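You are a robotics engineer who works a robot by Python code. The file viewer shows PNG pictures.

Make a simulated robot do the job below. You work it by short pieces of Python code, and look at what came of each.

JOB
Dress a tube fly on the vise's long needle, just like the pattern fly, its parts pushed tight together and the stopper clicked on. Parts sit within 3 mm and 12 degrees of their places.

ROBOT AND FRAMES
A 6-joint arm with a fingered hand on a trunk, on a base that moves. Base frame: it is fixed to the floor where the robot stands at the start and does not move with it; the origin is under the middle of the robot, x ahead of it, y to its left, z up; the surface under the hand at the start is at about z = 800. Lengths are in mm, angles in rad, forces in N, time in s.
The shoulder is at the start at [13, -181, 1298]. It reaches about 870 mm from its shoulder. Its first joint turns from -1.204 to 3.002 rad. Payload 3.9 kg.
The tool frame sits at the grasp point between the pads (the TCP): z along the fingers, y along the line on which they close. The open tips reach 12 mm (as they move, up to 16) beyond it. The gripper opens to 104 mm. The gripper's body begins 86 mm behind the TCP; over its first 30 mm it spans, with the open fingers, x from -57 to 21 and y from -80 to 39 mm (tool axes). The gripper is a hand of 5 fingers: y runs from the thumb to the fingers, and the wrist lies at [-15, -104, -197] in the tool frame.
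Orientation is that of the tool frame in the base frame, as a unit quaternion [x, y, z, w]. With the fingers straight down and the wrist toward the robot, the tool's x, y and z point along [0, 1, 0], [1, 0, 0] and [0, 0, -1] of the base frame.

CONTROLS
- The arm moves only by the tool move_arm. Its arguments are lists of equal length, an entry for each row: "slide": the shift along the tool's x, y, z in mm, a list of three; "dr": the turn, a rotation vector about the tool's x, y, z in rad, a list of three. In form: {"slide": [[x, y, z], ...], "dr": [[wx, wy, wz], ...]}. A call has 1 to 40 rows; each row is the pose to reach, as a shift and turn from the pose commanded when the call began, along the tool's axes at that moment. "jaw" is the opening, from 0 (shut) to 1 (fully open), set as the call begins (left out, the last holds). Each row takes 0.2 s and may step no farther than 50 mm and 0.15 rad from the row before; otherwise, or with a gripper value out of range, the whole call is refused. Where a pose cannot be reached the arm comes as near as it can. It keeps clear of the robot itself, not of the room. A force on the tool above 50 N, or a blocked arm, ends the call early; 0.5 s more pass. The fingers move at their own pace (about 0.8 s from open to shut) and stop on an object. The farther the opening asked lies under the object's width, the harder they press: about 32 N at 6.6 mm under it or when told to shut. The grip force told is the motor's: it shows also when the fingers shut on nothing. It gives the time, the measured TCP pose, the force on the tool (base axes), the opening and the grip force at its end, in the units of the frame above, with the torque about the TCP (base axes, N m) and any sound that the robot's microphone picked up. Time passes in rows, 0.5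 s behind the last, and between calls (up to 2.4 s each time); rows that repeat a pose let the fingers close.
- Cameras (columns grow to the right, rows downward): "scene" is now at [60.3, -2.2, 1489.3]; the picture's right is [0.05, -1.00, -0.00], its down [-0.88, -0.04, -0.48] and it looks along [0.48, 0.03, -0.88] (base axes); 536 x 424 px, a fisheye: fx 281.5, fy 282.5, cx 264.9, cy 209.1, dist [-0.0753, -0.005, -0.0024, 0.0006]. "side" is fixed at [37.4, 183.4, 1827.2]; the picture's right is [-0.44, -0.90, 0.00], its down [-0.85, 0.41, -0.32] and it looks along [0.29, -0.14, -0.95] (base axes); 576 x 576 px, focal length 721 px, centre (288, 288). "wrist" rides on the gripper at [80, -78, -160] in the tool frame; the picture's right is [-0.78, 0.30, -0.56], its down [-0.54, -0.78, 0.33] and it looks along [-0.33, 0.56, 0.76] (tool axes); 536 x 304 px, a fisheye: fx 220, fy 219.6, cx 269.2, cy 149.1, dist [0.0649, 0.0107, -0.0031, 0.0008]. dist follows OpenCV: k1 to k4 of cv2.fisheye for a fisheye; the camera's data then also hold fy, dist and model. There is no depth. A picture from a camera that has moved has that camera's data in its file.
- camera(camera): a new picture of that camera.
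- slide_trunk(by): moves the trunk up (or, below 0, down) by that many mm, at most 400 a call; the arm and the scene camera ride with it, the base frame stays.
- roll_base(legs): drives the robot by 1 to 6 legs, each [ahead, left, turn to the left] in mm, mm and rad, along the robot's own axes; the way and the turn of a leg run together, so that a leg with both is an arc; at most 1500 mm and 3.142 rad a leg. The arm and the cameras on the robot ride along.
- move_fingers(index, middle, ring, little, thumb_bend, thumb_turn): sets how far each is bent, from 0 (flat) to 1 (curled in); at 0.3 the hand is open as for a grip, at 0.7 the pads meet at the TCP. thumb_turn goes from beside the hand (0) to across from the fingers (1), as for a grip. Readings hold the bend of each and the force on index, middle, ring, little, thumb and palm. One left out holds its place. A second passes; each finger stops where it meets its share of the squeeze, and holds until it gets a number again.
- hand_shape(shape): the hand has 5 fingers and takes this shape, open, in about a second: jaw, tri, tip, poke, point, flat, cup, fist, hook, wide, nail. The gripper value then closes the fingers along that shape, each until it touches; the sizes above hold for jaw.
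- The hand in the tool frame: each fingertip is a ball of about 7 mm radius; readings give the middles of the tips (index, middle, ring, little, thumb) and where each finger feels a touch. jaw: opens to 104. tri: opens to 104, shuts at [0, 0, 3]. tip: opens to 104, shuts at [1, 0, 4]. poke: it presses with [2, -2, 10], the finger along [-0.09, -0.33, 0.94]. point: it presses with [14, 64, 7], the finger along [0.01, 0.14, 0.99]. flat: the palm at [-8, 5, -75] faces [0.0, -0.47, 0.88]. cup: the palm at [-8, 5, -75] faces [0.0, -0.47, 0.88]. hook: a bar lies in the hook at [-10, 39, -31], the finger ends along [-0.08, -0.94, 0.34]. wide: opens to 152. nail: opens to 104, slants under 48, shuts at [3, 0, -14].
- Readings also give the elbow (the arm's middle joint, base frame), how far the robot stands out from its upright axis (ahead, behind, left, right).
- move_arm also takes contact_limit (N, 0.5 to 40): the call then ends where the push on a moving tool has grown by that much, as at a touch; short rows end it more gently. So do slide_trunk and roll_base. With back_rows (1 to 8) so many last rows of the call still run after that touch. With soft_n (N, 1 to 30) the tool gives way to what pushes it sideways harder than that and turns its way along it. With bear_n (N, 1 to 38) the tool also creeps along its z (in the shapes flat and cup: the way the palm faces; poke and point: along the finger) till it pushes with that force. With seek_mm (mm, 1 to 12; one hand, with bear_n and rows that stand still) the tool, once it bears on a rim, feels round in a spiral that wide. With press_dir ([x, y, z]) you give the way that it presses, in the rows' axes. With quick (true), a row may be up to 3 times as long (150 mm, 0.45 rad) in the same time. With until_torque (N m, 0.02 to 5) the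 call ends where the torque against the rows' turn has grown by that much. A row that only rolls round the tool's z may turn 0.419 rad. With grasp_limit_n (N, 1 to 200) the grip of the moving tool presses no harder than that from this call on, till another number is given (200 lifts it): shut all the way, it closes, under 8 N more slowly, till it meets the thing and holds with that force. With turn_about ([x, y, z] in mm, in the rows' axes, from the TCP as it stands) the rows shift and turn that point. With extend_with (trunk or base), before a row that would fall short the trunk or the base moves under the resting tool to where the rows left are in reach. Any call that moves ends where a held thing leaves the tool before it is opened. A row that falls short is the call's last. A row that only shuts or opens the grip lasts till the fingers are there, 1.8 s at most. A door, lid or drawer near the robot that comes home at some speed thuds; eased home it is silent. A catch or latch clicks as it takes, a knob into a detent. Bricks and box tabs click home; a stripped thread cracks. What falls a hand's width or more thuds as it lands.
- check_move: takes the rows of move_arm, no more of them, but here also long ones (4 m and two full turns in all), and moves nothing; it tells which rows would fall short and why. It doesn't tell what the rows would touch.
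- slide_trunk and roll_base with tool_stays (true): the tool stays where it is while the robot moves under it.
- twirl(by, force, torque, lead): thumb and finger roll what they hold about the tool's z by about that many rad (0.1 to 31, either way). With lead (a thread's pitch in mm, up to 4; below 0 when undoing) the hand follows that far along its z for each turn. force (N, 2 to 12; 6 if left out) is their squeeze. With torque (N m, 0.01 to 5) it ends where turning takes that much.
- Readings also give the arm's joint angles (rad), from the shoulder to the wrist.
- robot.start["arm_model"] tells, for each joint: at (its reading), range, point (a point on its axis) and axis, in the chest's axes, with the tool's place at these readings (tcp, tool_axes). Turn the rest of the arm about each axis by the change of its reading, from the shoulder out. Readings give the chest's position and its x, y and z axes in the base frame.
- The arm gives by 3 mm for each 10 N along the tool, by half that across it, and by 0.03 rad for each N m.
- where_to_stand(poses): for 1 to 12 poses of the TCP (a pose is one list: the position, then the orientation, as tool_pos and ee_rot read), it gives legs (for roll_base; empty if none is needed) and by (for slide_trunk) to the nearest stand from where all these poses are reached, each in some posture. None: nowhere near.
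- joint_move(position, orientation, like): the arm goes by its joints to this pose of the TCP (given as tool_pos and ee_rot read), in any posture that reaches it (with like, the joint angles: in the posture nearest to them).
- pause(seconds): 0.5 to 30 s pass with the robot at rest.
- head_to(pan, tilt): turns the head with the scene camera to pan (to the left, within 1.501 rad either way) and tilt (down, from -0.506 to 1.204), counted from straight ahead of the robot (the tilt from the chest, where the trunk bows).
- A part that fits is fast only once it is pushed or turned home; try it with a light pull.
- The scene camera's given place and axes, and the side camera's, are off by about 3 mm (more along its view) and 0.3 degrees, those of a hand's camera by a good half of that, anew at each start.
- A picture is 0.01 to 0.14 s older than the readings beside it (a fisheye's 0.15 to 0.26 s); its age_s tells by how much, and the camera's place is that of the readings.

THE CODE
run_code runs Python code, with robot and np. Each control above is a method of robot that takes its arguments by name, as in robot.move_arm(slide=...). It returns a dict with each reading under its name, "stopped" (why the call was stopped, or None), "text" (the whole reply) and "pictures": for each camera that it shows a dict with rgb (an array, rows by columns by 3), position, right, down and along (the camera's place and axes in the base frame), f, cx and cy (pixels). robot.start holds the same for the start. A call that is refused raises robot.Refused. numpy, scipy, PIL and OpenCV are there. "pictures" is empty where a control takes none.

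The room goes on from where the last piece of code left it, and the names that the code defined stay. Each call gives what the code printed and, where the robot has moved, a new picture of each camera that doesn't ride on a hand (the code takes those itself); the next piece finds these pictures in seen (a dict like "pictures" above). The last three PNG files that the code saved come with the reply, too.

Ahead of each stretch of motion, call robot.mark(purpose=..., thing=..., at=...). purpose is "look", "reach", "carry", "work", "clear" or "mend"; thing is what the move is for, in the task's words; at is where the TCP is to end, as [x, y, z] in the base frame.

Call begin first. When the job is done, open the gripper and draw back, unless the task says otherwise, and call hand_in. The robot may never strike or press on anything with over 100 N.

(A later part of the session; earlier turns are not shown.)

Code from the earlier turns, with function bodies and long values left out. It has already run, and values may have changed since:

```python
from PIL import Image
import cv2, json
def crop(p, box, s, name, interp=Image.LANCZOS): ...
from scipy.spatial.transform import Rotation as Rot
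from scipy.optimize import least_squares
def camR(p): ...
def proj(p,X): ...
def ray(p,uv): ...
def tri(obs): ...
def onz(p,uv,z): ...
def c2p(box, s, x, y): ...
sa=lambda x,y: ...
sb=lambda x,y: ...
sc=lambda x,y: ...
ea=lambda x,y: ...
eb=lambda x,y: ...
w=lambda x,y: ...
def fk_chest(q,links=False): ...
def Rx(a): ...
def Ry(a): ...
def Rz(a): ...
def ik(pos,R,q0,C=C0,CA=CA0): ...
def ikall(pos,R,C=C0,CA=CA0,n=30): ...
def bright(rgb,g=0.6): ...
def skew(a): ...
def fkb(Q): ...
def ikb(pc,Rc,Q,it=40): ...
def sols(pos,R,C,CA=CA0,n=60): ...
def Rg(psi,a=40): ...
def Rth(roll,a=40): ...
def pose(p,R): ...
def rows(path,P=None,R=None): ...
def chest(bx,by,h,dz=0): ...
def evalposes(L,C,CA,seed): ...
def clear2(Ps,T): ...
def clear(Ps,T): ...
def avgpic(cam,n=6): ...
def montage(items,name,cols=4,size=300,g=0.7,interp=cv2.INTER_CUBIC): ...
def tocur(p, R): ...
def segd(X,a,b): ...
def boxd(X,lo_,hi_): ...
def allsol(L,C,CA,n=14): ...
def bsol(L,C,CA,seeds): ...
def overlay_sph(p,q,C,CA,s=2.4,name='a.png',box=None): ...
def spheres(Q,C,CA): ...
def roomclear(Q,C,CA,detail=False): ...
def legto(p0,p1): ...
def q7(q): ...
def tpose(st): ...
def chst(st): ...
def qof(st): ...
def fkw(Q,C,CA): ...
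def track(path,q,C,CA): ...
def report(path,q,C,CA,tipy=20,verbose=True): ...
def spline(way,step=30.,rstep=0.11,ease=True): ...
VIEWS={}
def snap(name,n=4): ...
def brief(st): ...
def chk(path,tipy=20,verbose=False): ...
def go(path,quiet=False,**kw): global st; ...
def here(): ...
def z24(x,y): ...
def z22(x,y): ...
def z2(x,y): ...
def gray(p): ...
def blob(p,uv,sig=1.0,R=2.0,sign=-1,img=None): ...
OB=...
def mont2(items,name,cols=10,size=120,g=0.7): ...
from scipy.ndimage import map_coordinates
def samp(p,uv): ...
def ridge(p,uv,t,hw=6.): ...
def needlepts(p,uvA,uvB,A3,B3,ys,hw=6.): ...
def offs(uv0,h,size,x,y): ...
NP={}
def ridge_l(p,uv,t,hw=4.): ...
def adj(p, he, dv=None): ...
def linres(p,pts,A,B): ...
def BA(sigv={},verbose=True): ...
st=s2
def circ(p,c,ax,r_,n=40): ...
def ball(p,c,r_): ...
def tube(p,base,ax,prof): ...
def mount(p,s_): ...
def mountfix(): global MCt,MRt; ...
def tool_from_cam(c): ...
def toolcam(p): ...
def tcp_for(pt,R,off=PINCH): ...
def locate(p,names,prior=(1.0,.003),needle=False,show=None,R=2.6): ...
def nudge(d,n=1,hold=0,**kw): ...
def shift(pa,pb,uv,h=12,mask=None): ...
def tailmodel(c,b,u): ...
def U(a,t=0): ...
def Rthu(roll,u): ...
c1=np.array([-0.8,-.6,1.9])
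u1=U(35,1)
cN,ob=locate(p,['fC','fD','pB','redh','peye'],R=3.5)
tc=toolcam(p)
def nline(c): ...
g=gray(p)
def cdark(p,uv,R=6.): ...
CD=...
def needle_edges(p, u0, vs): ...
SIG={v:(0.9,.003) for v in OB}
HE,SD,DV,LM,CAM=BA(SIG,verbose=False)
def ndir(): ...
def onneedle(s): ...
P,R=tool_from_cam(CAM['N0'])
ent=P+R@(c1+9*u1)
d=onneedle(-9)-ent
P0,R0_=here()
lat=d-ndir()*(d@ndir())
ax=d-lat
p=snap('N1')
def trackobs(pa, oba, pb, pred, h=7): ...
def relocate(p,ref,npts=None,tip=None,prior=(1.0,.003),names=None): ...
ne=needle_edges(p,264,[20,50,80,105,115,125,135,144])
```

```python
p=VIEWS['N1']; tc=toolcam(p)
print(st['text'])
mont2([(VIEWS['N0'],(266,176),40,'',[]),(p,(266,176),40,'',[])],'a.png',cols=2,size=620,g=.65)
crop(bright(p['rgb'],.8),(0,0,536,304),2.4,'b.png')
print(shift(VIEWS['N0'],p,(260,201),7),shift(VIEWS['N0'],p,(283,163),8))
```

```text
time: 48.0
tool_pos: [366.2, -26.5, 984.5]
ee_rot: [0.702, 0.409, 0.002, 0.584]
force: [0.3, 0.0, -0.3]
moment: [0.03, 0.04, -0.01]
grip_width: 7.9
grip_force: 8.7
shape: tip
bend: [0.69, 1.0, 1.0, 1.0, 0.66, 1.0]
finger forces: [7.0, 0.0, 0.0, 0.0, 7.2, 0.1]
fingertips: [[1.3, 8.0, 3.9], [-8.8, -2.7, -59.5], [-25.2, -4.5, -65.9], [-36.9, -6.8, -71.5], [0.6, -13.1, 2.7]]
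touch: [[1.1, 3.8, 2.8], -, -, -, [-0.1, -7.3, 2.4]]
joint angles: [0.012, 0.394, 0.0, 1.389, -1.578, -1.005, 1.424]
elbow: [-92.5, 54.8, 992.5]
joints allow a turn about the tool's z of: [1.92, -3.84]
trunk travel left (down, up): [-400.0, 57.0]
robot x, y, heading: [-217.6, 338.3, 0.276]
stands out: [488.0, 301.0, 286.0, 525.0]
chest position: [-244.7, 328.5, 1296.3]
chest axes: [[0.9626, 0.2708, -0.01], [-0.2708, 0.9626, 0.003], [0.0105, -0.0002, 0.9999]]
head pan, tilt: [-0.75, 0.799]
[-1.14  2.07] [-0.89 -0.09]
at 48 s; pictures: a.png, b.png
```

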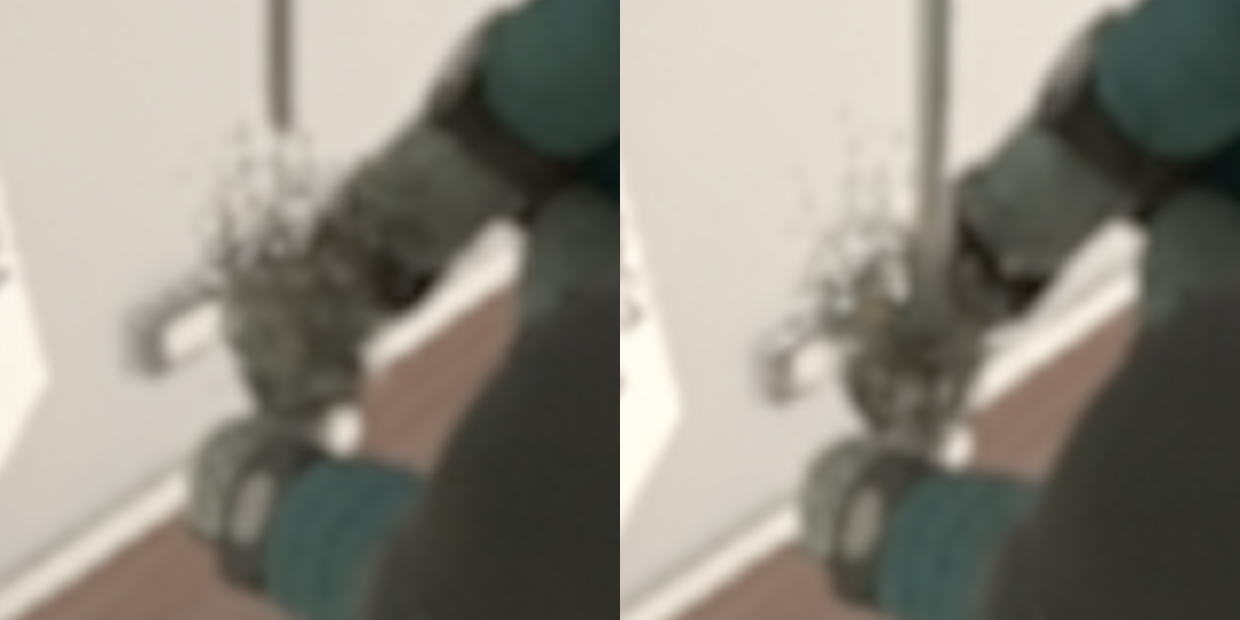

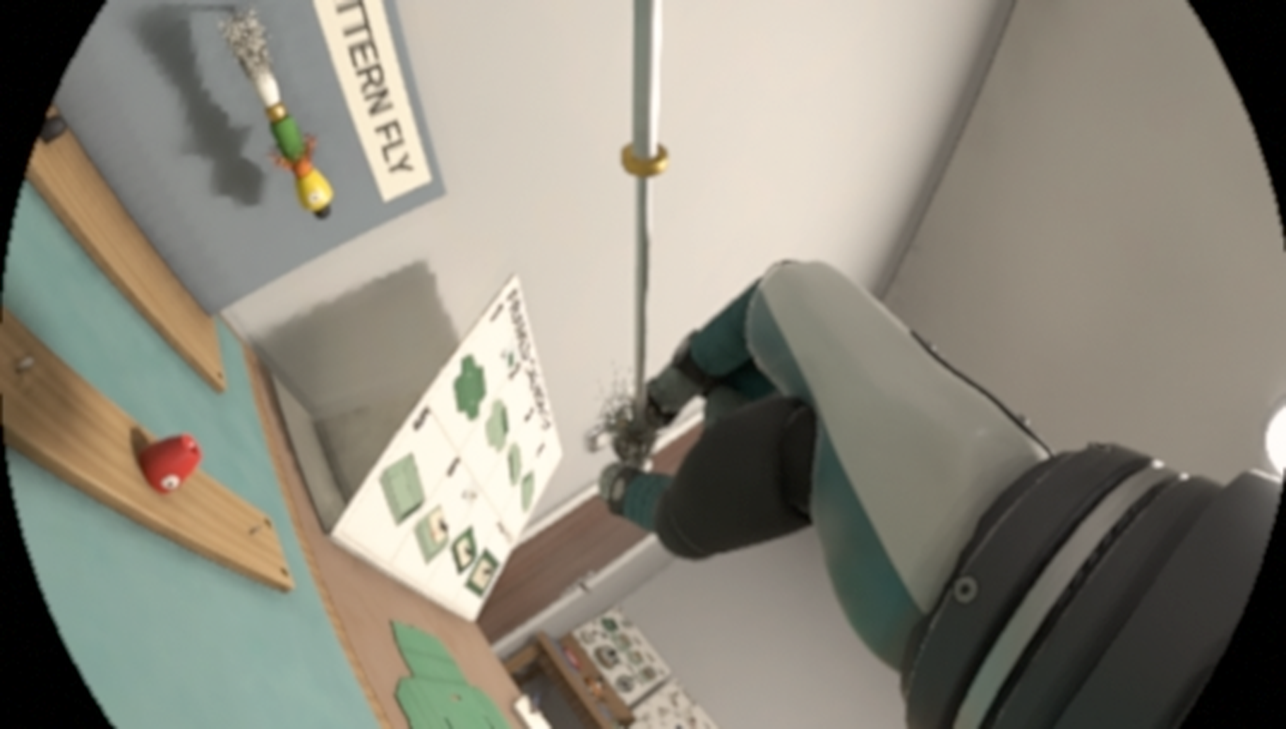

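```python
def needle_edges(p,u0,vs,hw=7):
    g=gray(p); out=[]
    for v in vs:
        try:
            s=np.arange(u0-hw,u0+hw+.01,.05); row=g[v-2:v+3].mean(0); c=map_coordinates(row,[s],order=3)
            bg=np.linspace(c[:20].mean(),c[-20:].mean(),len(s)); d=c-bg; k=d.argmin()
            l=s[:k][np.where(d[:k]>d[k]*.42)[0][-1]]; j=k+d[k:].argmax()
            if d[j]>8: r_=s[j:][np.where(d[j:]<d[j]*.5)[0][0]]
            else: r_=s[k:][np.where(d[k:]>d[k]*.42)[0][0]]
            out.append(((l+r_)/2,v,r_-l))
        except IndexError: pass
    return np.array(out)
ne=needle_edges(p,267,[80,95,105,115,125,135,144,152]); print(ne)
def goldblob(p,uv,h=16):
    f=p['f32']; y0,y1,x0,x1=int(uv[1]-h),int(uv[1]+h),int(uv[0]-h),int(uv[0]+h); y0=max(y0,0)
    c=f[y0:y1,x0:x1]; s=(c[...,0]-c[...,2])/(c[...,0]+c[...,2]+20)
    s=cv2.resize(s,None,fx=8,fy=8,interpolation=cv2.INTER_CUBIC); m=s>(np.percentile(s,20)+s.max())*.42
    ys,xs=np.nonzero(m); f_=lambda a,o:o+(a+.5)/8-.5
    return f_(xs.min(),x0),f_(xs.max(),x0),f_(ys.min(),y0),f_(ys.max(),y0)
print('collar box',goldblob(p,(268,66)))
c=relocate(p,'N0',npts=[(u,v) for u,v,w_ in ne if v>100]); print('collar pred',proj(c,LM['col']),'tip pred',proj(c,LM['tip']))
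P,R=tool_from_cam(c); print('tip in tool',R.T@(LM['tip']-P),'dir',R.T@ndir(),'reading-map',here()[0]-P)
c2=np.array([0.8,-2.2,2.8]); u2=U(37,1)
mont2([(p,(263,180),28,'',[]),(p,(263,180),28,'',tailmodel(tc,c2-13*u2,u2)+[nline(c),proj(c,LM['tip'])])],'a.png',cols=2,size=620,g=.55)
mont2([(p,(268,66),20,'',[circ(c,LM['col'],ndir(),4),proj(c,LM['col'])])],'b.png',cols=1,size=500,g=1)
```

```text
[[268.3   80.     7.  ]
 [268.4   95.     7.3 ]
 [267.45 105.     5.1 ]
 [267.2  115.     5.2 ]
 [266.73 125.     4.55]
 [266.7  135.     4.5 ]
 [266.63 144.     4.35]
 [266.43 152.     4.15]]
collar box (np.float64(259.0625), np.float64(277.1875), np.float64(60.6875), np.float64(73.4375))
reloc [ 1.01 -0.74 -1.69 -0.34 -0.73 -0.94] {'fC': [-0.0, 0.0], 'pB': [-0.2, -0.1], 'peye': [0.2, 0.3], 'd6': [-0.0, 0.1], 'd1': [0.1, -0.3]}
collar pred [267.99  64.72] tip pred [266.04 179.38]
tip in tool [  9.3    0.07 -14.98] dir [ 0.57  0.01 -0.82] reading-map [-0.31 -0.61  0.78]
at 48 s; pictures: a.png, b.png
```

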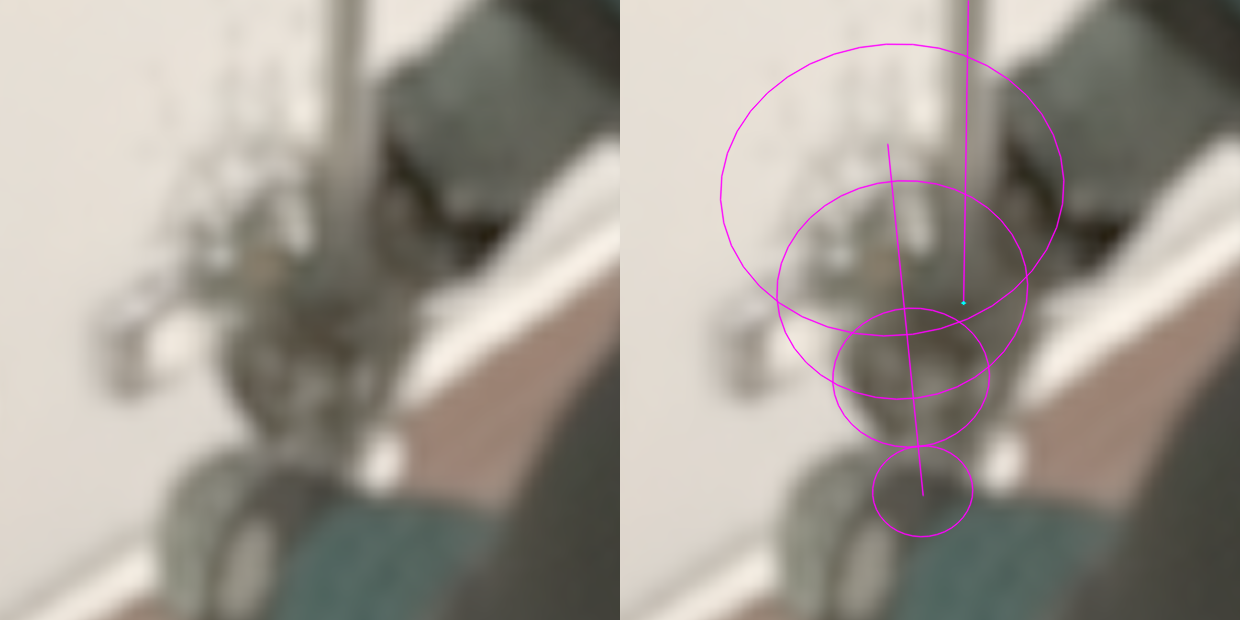

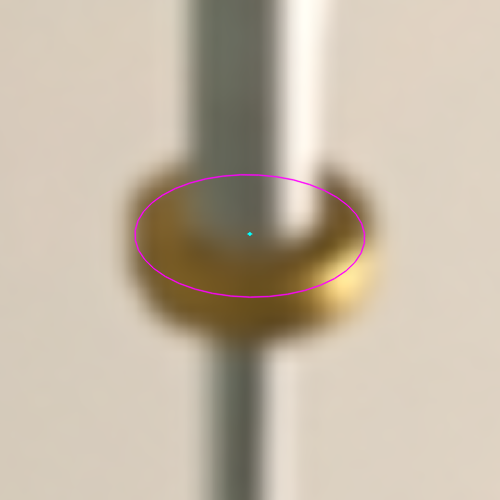

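```python
CAM['N1']=c
def unwrap(c,org,ax,L0_,L1_,half=18,s=7):
    ax=np.array(ax,float); d=np.array(org)+ax*(L0_+L1_)/2-c['position']; n=np.cross(ax,d); n/=np.linalg.norm(n)
    a=np.arange(L0_,L1_,1/s); b=np.arange(-half,half,1/s); A,B=np.meshgrid(a,b)
    uv=proj(c,np.array(org)+A.reshape(-1,1)*ax+B.reshape(-1,1)*n).astype(np.float32)
    im=cv2.remap(c['f32'],uv[:,0].reshape(A.shape),uv[:,1].reshape(A.shape),cv2.INTER_CUBIC)
    im=np.ascontiguousarray(bright(np.clip(im,0,255),.9))
    for t in range(int(np.ceil(L0_/10))*10,int(L1_),10):
        x=int((t-L0_)*s); cv2.line(im,(x,0),(x,10),(255,0,0),1); cv2.putText(im,str(t),(x+2,22),0,.4,(255,0,0),1)
    cv2.line(im,(0,half*s),(14,half*s),(255,0,0),1)
    return im
pb,res_=tri([(CAM['T2'],z24(206,212)),(CAM['T3'],z24(182,157)),(CAM['T0'],z24(147,277)),(CAM['N1'],z24(277,113)),(CAM['N0'],z24(253,61)),(CAM['side'],c2p((130,50),7,503,329))]); print(pb,res_)
ims=[unwrap(CAM[v],pb,-ndir(),-75,95) for v in ('T3','T1','side','N1')]
Image.fromarray(np.vstack(ims)).save('a.png')
print('eye rel. to bead',LM['peye']-pb)
```

```text
[627.74  34.49 925.24] [ 0.29  0.12  0.74 -0.21  0.13 -0.11 -0.12 -1.1   0.29 -1.    0.9   0.68]
eye rel. to bead [ -9.2  -58.12  -0.8 ]
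at 48 s; pictures: a.png
```

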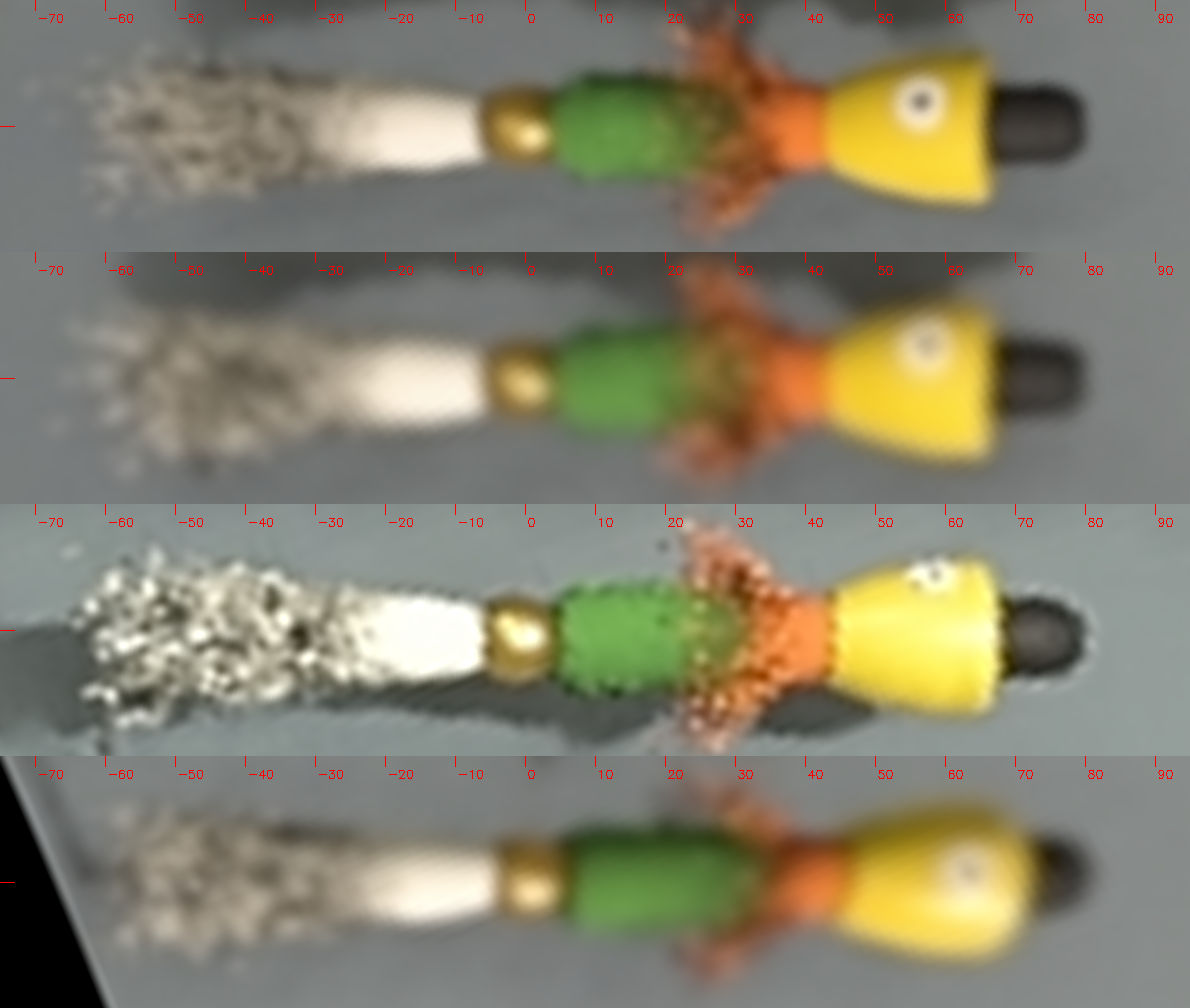

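```python
def zoom(p,uv,h,size=600,lo_=None,hi_=None,g=1.,marks=(),grid=5):
    u,v=uv; s=size/(2*h); M=np.array([[1/s,0,u-h+.5/s],[0,1/s,v-h+.5/s]])
    im=cv2.warpAffine(p['f32'],M,(size,size),flags=cv2.INTER_CUBIC|cv2.WARP_INVERSE_MAP)
    lo_=np.percentile(im,.3) if lo_ is None else lo_; hi_=np.percentile(im,99.7) if hi_ is None else hi_
    im=np.ascontiguousarray((255*np.clip((im-lo_)/(hi_-lo_),0,1)**g).astype(np.uint8))
    if grid:
        for t in range(int(np.ceil((u-h)/grid))*grid,int(u+h)+1,grid):
            x=int(round((t-u+h)*s-.5)); cv2.line(im,(x,0),(x,7),(255,0,0),1); cv2.line(im,(x,size-7),(x,size),(255,0,0),1)
            if t%(2*grid)==0: cv2.putText(im,str(t),(x-12,19),0,.38,(255,0,0),1)
        for t in range(int(np.ceil((v-h)/grid))*grid,int(v+h)+1,grid):
            y=int(round((t-v+h)*s-.5)); cv2.line(im,(0,y),(7,y),(255,0,0),1)
            if t%(2*grid)==0: cv2.putText(im,str(t),(9,y+4),0,.38,(255,0,0),1)
    for m in marks:
        m=np.array(m,float); xy=(m-[u-h,v-h])*s-.5
        if m.ndim==1: cv2.circle(im,tuple((xy*16).round().astype(int).tolist()),28,(0,255,255),-1,cv2.LINE_AA,4)
        else: cv2.polylines(im,[(xy*16).round().astype(np.int32)],False,(255,0,255),1,cv2.LINE_AA,4)
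    return im
def save(ims,name,cols=None):
    cols=cols or len(ims)
    while len(ims)%cols: ims.append(np.zeros_like(ims[0]))
    Image.fromarray(np.vstack([np.hstack(ims[i:i+cols]) for i in range(0,len(ims),cols)])).save(name)
save([zoom(VIEWS[v],(265,177),32,size=450,g=g_) for g_ in (.5,2.5) for v in ('T6','N0','N1')],'a.png',3)
```

```text
at 48 s; pictures: a.png
```

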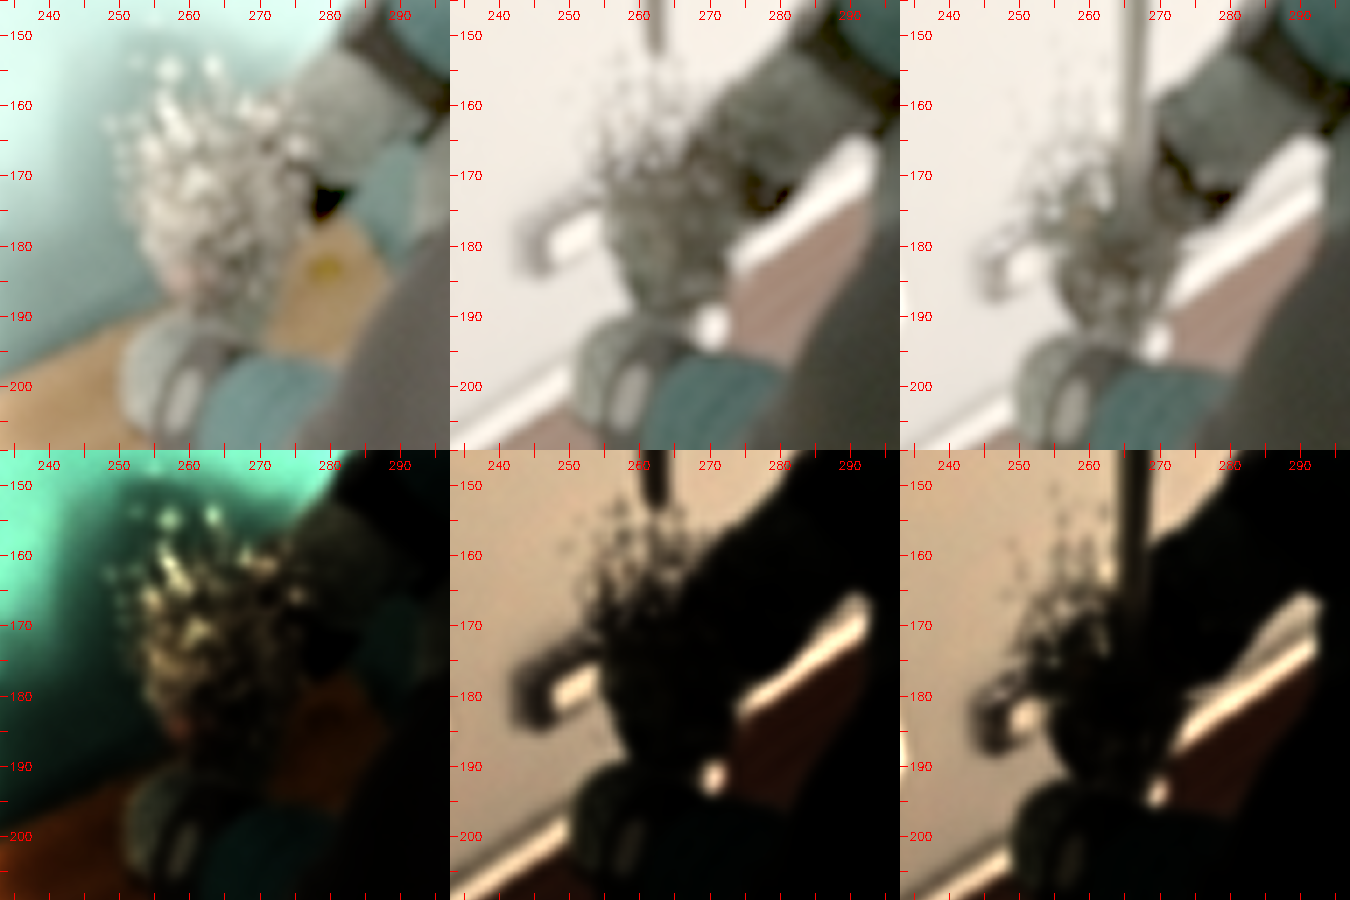

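```python
st=robot.pause(seconds=0.5); brief(st)
p=snap('N1b',6)
save([zoom(VIEWS[v],(265,177),32,size=600,g=g_) for g_ in (.5,1.6) for v in ('N1','N1b')],'a.png',2)
sd=avgpic('side',3); sc_=avgpic('scene',3); P,R=here()
save([zoom(sd,proj(sd,P),40,g=.7,marks=[proj(sd,P)]),zoom(sc_,proj(sc_,P),24,g=.7,marks=[proj(sc_,P)])],'b.png')
```

```text
{'stopped': None, 'time': 48.5, 'tool_pos': [366.2, -26.7, 984.4], 'ee_rot': [0.702, 0.409, 0.002, 0.584], 'force': [1.1, -0.3, 0.0], 'moment': [-0.01, 0.01, 0.02], 'grip_width': 8.2, 'grip_force': 9.1, 'finger forces': [6.7, 0.0, 0.0, 0.1, 7.4, 0.0]}
  tips [1.3, 8.0, 3.9] [1.6, -11.7, 2.1] q [0.012, 0.394, 0.0, 1.389, -1.576, -1.005, 1.424] trunk [-400.0, 57.0]
   mean force : [0.1, -0.27, -0.12]
   touch : [[-0.4, 5.6, 2.4], None, None, None, [0.2, -7.0, 2.1]]
at 49 s; pictures: scene, side, a.png, b.png
```

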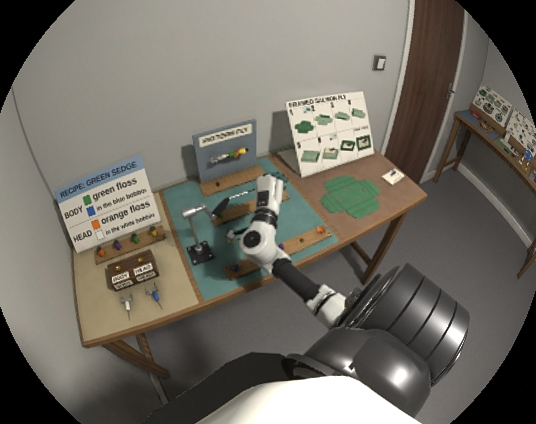

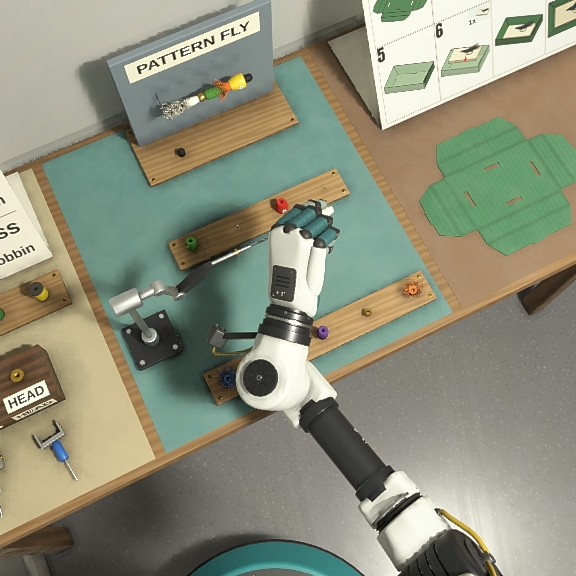

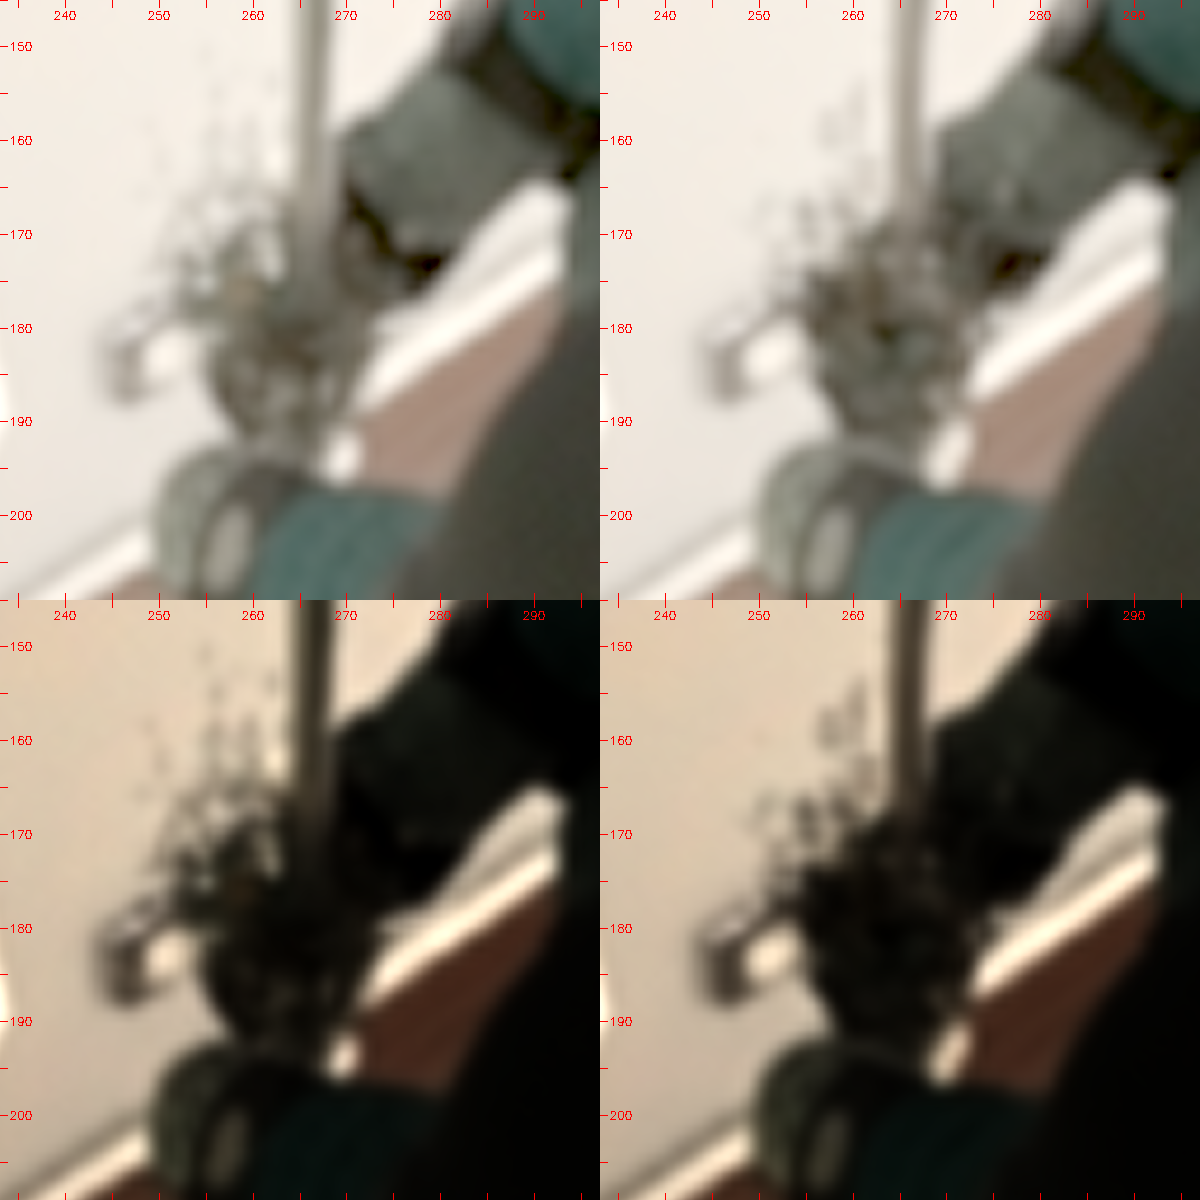

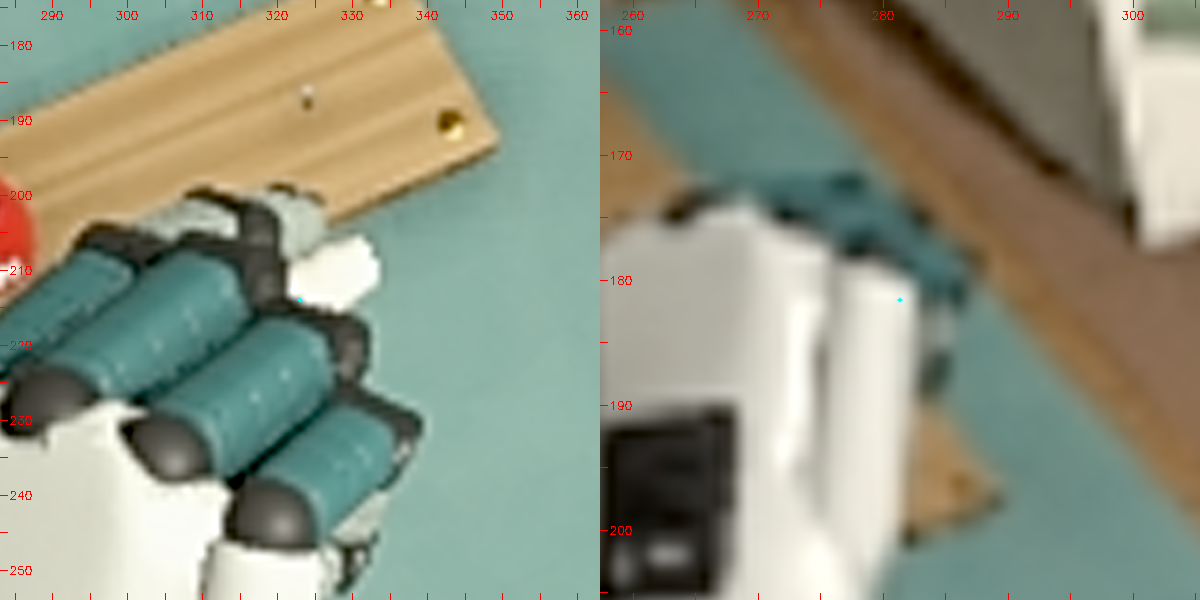

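```python
def sidecam(p): return adj(p,SD)
cs=sidecam(sd)
ne=needle_edges(p,266.5,[105,115,125,135,144,150]); print(ne[:,0],goldblob(p,(268,66)))
c=relocate(p,'N0',npts=[(u,v) for u,v,w_ in ne]); CAM['N1b']=c
P,R=tool_from_cam(c); print('tip in tool',R.T@(LM['tip']-P),'tip px',proj(c,LM['tip']))
print('needle line at the pinch, tool',R.T@(onneedle(-19.5)-P))
# side picture unwrapped along the needle
im=unwrap(cs,LM['tip'],-ndir(),-40,45,half=14,s=14)
cv2.line(im,(0,14*14),(im.shape[1],14*14),(255,0,255),1)
Image.fromarray(im).save('a.png')
d=LM['tip']-cs['position']; n=np.cross(-ndir(),d); n/=np.linalg.norm(n); print('down in picture = ',n,'tool',R.T@n)
for s_ in (22,24,26,28,30,31,32):
    b=np.arange(-9,9,.1); v=samp(cs,proj(cs,LM['tip']-ndir()*s_+b[:,None]*n))[:,0]; m=b[v>(v.max()+150)/2]; print(s_,m.min().round(1),m.max().round(1),((m.min()+m.max())/2).round(2))
for s_ in (-70,-60,-50,-40,-30):
    b=np.arange(-5,5,.1); v=samp(cs,proj(cs,LM['tip']-ndir()*s_+b[:,None]*n))[:,0]; print(s_,b[v.argmax()].round(1),b[v.argmin()].round(1))
```

```text
[267.05 266.5  266.63 266.6  266.38 266.  ] (np.float64(258.5625), np.float64(276.6875), np.float64(61.0625), np.float64(73.6875))
reloc [ 0.67 -0.25 -1.65  0.09 -1.44 -0.63] {'fC': [-0.0, 0.1], 'pB': [-0.2, -0.1], 'peye': [0.3, 0.2], 'd6': [-0.0, 0.1], 'd1': [0.1, -0.3]}
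tip in tool [  9.31   0.32 -14.57] tip px [265.85 179.22]
needle line at the pinch, tool [-1.82  0.12  1.44]
down in picture =  [0.93 0.01 0.36] tool [0.45 0.83 0.33]
22 -6.2 3.5 -1.35
24 -6.2 4.1 -1.05
26 -5.6 3.7 -0.95
28 -5.2 3.3 -0.95
30 -4.7 3.3 -0.7
31 -3.5 2.1 -0.7
32 -2.0 8.9 3.45
-70 -2.3 -0.8
-60 1.3 4.4
-50 -1.5 4.9
-40 1.9 -0.8
-30 -5.0 4.8
at 49 s; pictures: a.png
```

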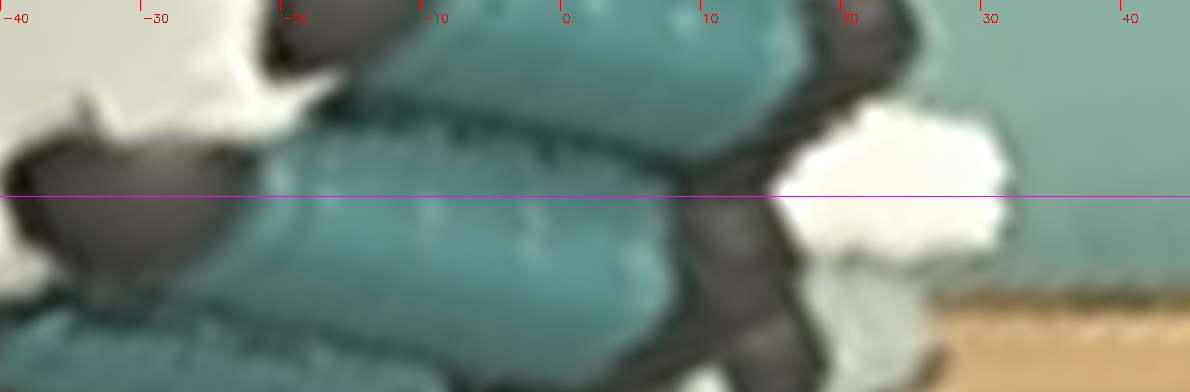

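```python
c2=np.array([-0.5,-1.8,2.3]); u2=U(35.5,-3.5); ent_t=c2+9.3*u2
def aim(cam,ent_t,u_t,s,turn=True):
    # reading-frame pose that puts the mouth on the needle line at s, part axis along the needle
    P,R=tool_from_cam(cam); D=Rot.align_vectors([ndir()],[R@u_t])[0].as_matrix() if turn else np.eye(3)
    Pn=onneedle(s)-D@R@ent_t; P0,R0_=here()
    print('mouth now at s=%.1f'%((P+R@ent_t-LM['tip'])@ndir()),'shift',Pn-P,'turn deg',np.degrees(Rot.from_matrix(D).magnitude()).round(1))
    return P0+(Pn-P),D@R0_
tg=aim(c,ent_t,u2,-6)
go(spline([here(),tg],step=2,rstep=.03)+[tg],contact_limit=3)
def look(name,ref='N0',vs=(105,115,125,135,144,150),u0=264):
    p=snap(name); ne=needle_edges(p,u0,vs)
    c=relocate(p,ref,npts=[(u,v) for u,v,w_ in ne]); CAM[name]=c
    P,R=tool_from_cam(c); print('needle px',ne[:,0].round(2),'tip in tool',R.T@(LM['tip']-P),'tip px',proj(c,LM['tip']),'dir',R.T@ndir())
    return p,c
p,c=look('N2')
P,R=tool_from_cam(c); print('mouth off line (tool)',R.T@((lambda d:d-ndir()*(d@ndir()))(P+R@ent_t-LM['tip'])))
def sideview(name='b.png',L0_=-40,L1_=45):
    global sd,cs
    sd=avgpic('side',3); cs=sidecam(sd)
    im=unwrap(cs,LM['tip'],-ndir(),L0_,L1_,half=16,s=12); im[16*12,::4]=(255,0,255); Image.fromarray(im).save(name)
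sideview()
save([zoom(p,(265,177),32,size=600,g=.6),zoom(p,(265,177),32,size=600,g=.6,marks=tailmodel(toolcam(p),c2-13*u2,u2)+[nline(c),proj(c,LM['tip'])])],'a.png')
```

```text
mouth now at s=-10.2 shift [-0.17  4.03  2.61] turn deg 4.1
{'stopped': None, 'time': 49.7, 'tool_pos': [366.8, -21.1, 987.5], 'ee_rot': [0.725, 0.399, 0.006, 0.56], 'force': [0.7, -0.5, -0.5], 'moment': [-0.01, -0.02, 0.0], 'grip_width': 8.1, 'grip_force': 9.2, 'finger forces': [6.6, 0.1, 0.0, 0.1, 7.0, 0.1]}
  tips [1.3, 8.0, 3.9] [1.0, -12.0, 2.9] q [0.037, 0.365, 0.0, 1.415, -1.513, -1.028, 1.372] trunk [-400.0, 57.0]
   touch : [[-0.3, 5.1, 1.5], None, None, None, [-0.2, -6.9, 2.2]]
   joints allow a turn about the tool's z of : [1.92, -3.84]
  err [0.77 1.57 0.49] [-0.09  0.1   0.16]
reloc [ 1.86 -2.14 -3.72 -5.11 -1.8  -2.53] {'fC': [0.1, 0.2], 'fD': [0.2, -0.0], 'pB': [-0.5, -0.4], 'peye': [0.5, 0.2], 'd6': [-0.1, 0.1], 'd1': [0.1, -0.3]}
needle px [261.6  261.78 262.13 262.35 263.  ] tip in tool [  6.43  -2.98 -11.26] tip px [265.16 185.21] dir [ 0.57 -0.06 -0.82]
mouth off line (tool) [1.8  0.28 1.25]
at 50 s; pictures: scene, side, b.png, a.png
```

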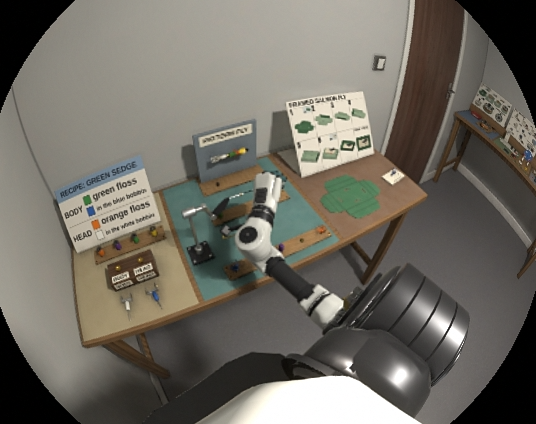

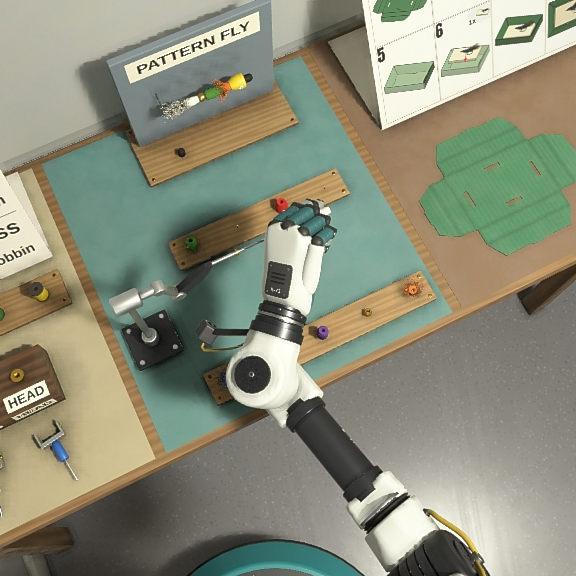

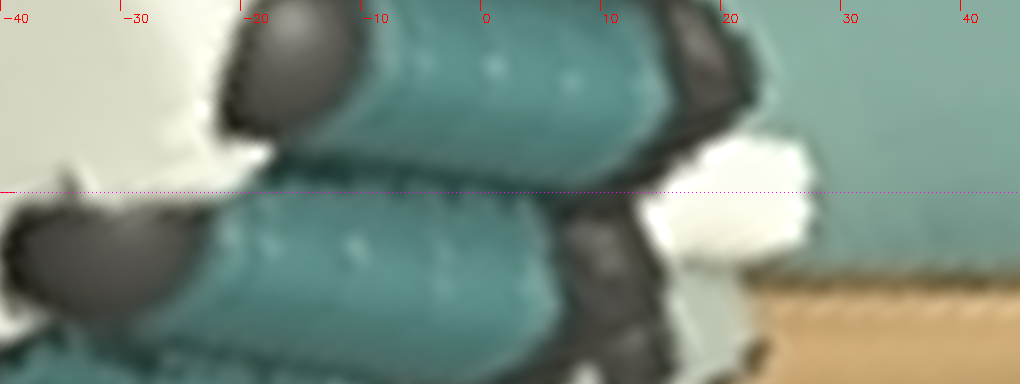

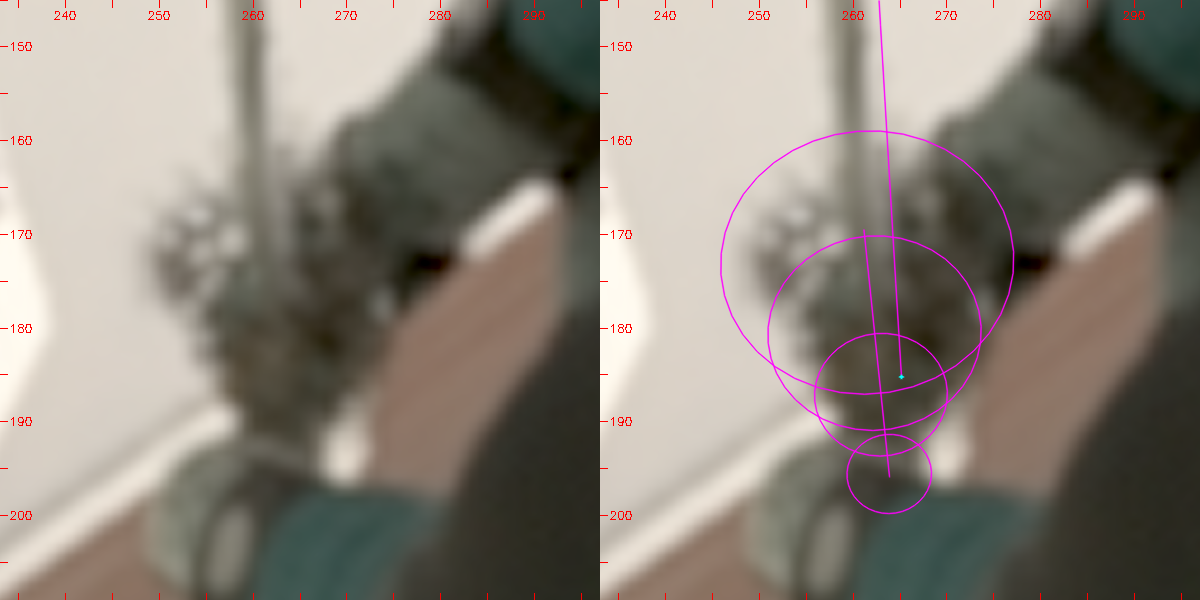

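```python
def needle_auto(p,c,ss,hw=6.5):
    g=gray(p); out=[]
    for s_ in ss:
        uv=proj(c,onneedle(s_)); v=int(round(uv[1]))
        if not 5<v<158: continue
        u0=int(round(uv[0])); row=cv2.GaussianBlur(g[v-2:v+3].mean(0)[None],(0,0),1.2)[0]; u0=u0-6+row[u0-6:u0+7].argmin()
        e=needle_edges(p,u0+.3,[v],hw)
        if len(e):
            wexp=3.0*220/np.linalg.norm(onneedle(s_)-c['position'])
            if abs(e[0,2]-wexp)<1.3: out.append(e[0])
    return np.array(out).reshape(-1,3)
COLOFF=0
def relocate(p,ref,npts=None,tip=None,col=None,prior=(1.0,.003),names=None,quiet=False):
    cr=CAM[ref]; c=adj(p,HE)
    oba={k:proj(cr,LM[k]) for k in (names or OB[ref]) if k in LM and k not in('tip','col')}
    ob=trackobs(VIEWS[ref],oba,p,{k:proj(c,LM[k]) for k in oba})
    def f(x):
        c=adj(p,HE,x*[1,1,1,1e-3,1e-3,1e-3])
        r_=[x[:3]/prior[0],x[3:]*1e-3/prior[1]]+[(proj(c,LM[k])-ob[k])/.25 for k in ob]
        if npts is not None and len(npts): r_.append(linres(c,npts,LM['tip'],LM['col'])/(.12*np.sqrt(len(npts))))
        if tip is not None: r_.append((proj(c,LM['tip'])-tip)/.3)
        if col is not None: r_.append((proj(c,LM['col'])-col)/[.3,1.2])
        return np.concatenate(r_)
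    r_=least_squares(f,np.zeros(6),loss='soft_l1',f_scale=1.5); c=adj(p,HE,r_.x*[1,1,1,1e-3,1e-3,1e-3])
    if not quiet: print('reloc',r_.x,{k:(proj(c,LM[k])-ob[k]).round(1).tolist() for k in ob},'col',None if col is None else proj(c,LM['col'])-col,'line',None if npts is None else linres(c,npts,LM['tip'],LM['col']))
    return c
def analyse(name,ref='N0',ss=range(25,95,8),usecol=True,tip=None):
    p=VIEWS[name]; c=relocate(p,ref,quiet=True); ne=needle_auto(p,c,ss); col=None
    uv=proj(c,LM['col'])
    if usecol and 14<uv[1]<150:
        b=goldblob(p,uv,18); col=np.array([(b[0]+b[1])/2,(b[2]+b[3])/2-.8])
    c=relocate(p,ref,npts=[(u,v) for u,v,w_ in ne],col=col,tip=tip); CAM[name]=c
    P,R=tool_from_cam(c); print('tip in tool',R.T@(LM['tip']-P),'tip px',proj(c,LM['tip']),'dir',R.T@ndir())
    return p,c
def offline(c,ent_t):
    P,R=tool_from_cam(c); d=P+R@ent_t-LM['tip']; s_=d@ndir(); d=d-ndir()*s_; print('mouth s=%.1f off line: base'%s_,d,'tool',R.T@d); return d
p,c=analyse('N1b'); offline(c,ent_t)
p,c=analyse('N2'); offline(c,ent_t)
save([zoom(p,(265,177),32,size=600,g=.6),zoom(p,(265,177),32,size=600,g=.6,marks=tailmodel(toolcam(p),c2-13*u2,u2)+[nline(c),proj(c,LM['tip'])])],'a.png')
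```

```text
reloc [ 0.91  0.13 -1.48 -0.09 -0.73 -1.51] {'fC': [-0.0, 0.1], 'pB': [-0.2, -0.1], 'peye': [0.3, 0.3], 'd6': [-0.1, 0.0], 'd1': [0.1, -0.3]} col [-0.08 -0.72] line [-0.21  0.12  0.13  0.04 -0.24  0.13]
tip in tool [  9.1    0.11 -14.32] tip px [265.8  179.64] dir [ 0.57  0.01 -0.82]
mouth s=-9.9 off line: base [ 0.04  0.   -2.92] tool [ 1.41 -2.38  0.95]
reloc [ 0.63 -1.2  -1.2  -0.84  0.56 -1.56] {'fC': [-0.0, 0.1], 'fD': [0.1, -0.1], 'pB': [-0.3, -0.1], 'peye': [0.2, 0.9], 'd6': [-0.0, 0.0], 'd1': [0.0, -0.2]} col [-0.01 -0.19] line [-0.23  0.04 -0.09  0.07  0.01  0.19]
tip in tool [ 7.34 -3.73 -9.52] tip px [262.86 185.89] dir [ 0.58 -0.06 -0.81]
mouth s=-5.0 off line: base [0.99 0.01 0.6 ] tool [0.42 1.06 0.22]
at 50 s; pictures: a.png
```

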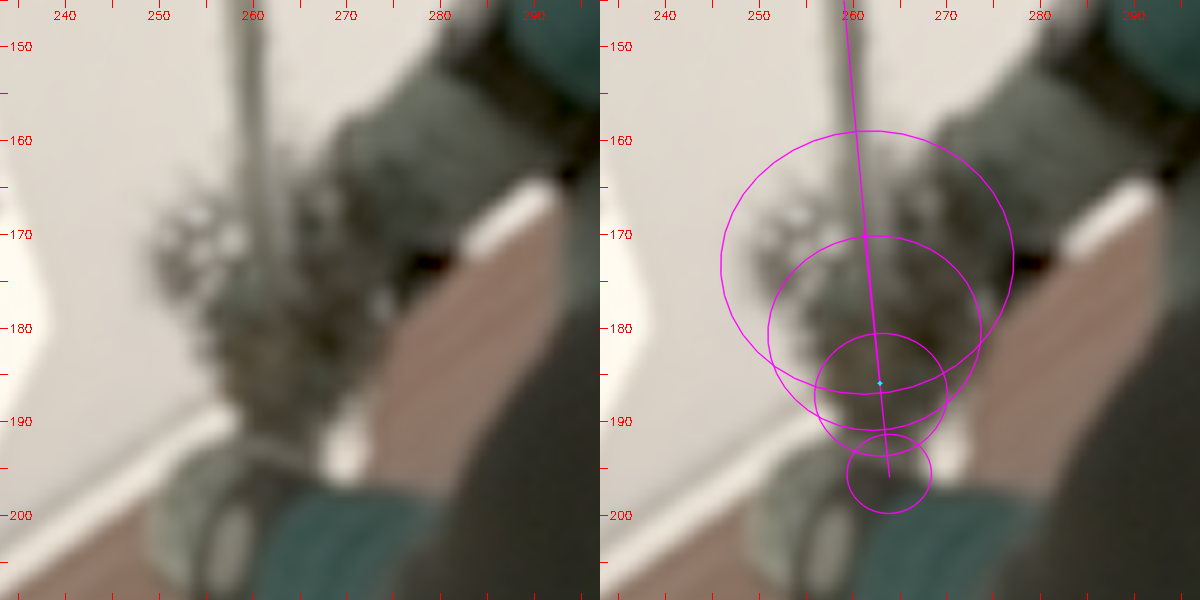

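```python
robot.mark(purpose='work',thing='white tail onto the needle',at=[365,85,986])
def feed(dist,lat=(0,0,0),step=1.5,lim=2.5,nlat=2,**kw):
    P0,R0_=here(); n=int(np.ceil(abs(dist)/step)); lat=np.array(lat,float)
    return go([(P0+lat*min(1,(i+1)/nlat)+ndir()*dist*(i+1)/n,R0_) for i in range(n)],contact_limit=lim,**kw)
feed(14,lat=[-0.8,0,-0.4],step=1.3)
snap('N3'); p,c=analyse('N3'); offline(c,ent_t)
sideview()
save([zoom(p,(265,177),32,size=600,g=.6),zoom(p,(265,177),32,size=600,g=.6,marks=tailmodel(toolcam(p),c2-13*u2,u2)+[nline(c),proj(c,LM['tip'])])],'a.png')
```

```text
{'stopped': "stopped in row 11: the force on the tool changed by as much as was asked; the commanded pose now lies on the row's line, as far along as the tool got", 'time': 52.5, 'tool_pos': [368.1, -10.9, 986.2], 'ee_rot': [0.725, 0.399, 0.006, 0.56], 'force': [-0.1, 0.2, -2.6], 'moment': [-0.02, -0.03, 0.02], 'grip_width': 7.0, 'grip_force': 12.1, 'finger forces': [8.5, 0.0, 0.0, 0.0, 10.4, 0.0]}
  tips [2.0, 6.7, 3.5] [1.0, -12.0, 2.9] q [0.042, 0.337, 0.0, 1.417, -1.536, -1.031, 1.363] trunk [-400.0, 57.0]
   touch : [[1.0, 3.3, 2.6], None, None, None, [1.3, -7.1, 1.9]]
   joints allow a turn about the tool's z of : [1.92, -3.84]
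   stopped in row 11 : the force on the tool changed by as much as was asked; the commanded pose now lies on the row's line, as far along as the tool got
  err [ 2.23 -3.8  -0.91] [0. 0. 0.]
reloc [ 0.78 -0.7  -0.66 -0.85  0.01 -1.8 ] {'fC': [0.0, 0.0], 'pB': [-0.2, -0.2], 'peye': [0.3, 0.9], 'd6': [0.0, -0.0], 'd1': [-0.0, -0.2]} col [-0.07 -0.51] line [-0.3  -0.06  0.02  0.12  0.12]
tip in tool [ 0.75 -1.76 -0.78] tip px [264.15 189.53] dir [ 0.58 -0.06 -0.81]
mouth s=6.1 off line: base [ 0.5   0.   -0.64] tool [ 0.63 -0.24  0.46]
at 53 s; pictures: scene, side, b.png, a.png
```

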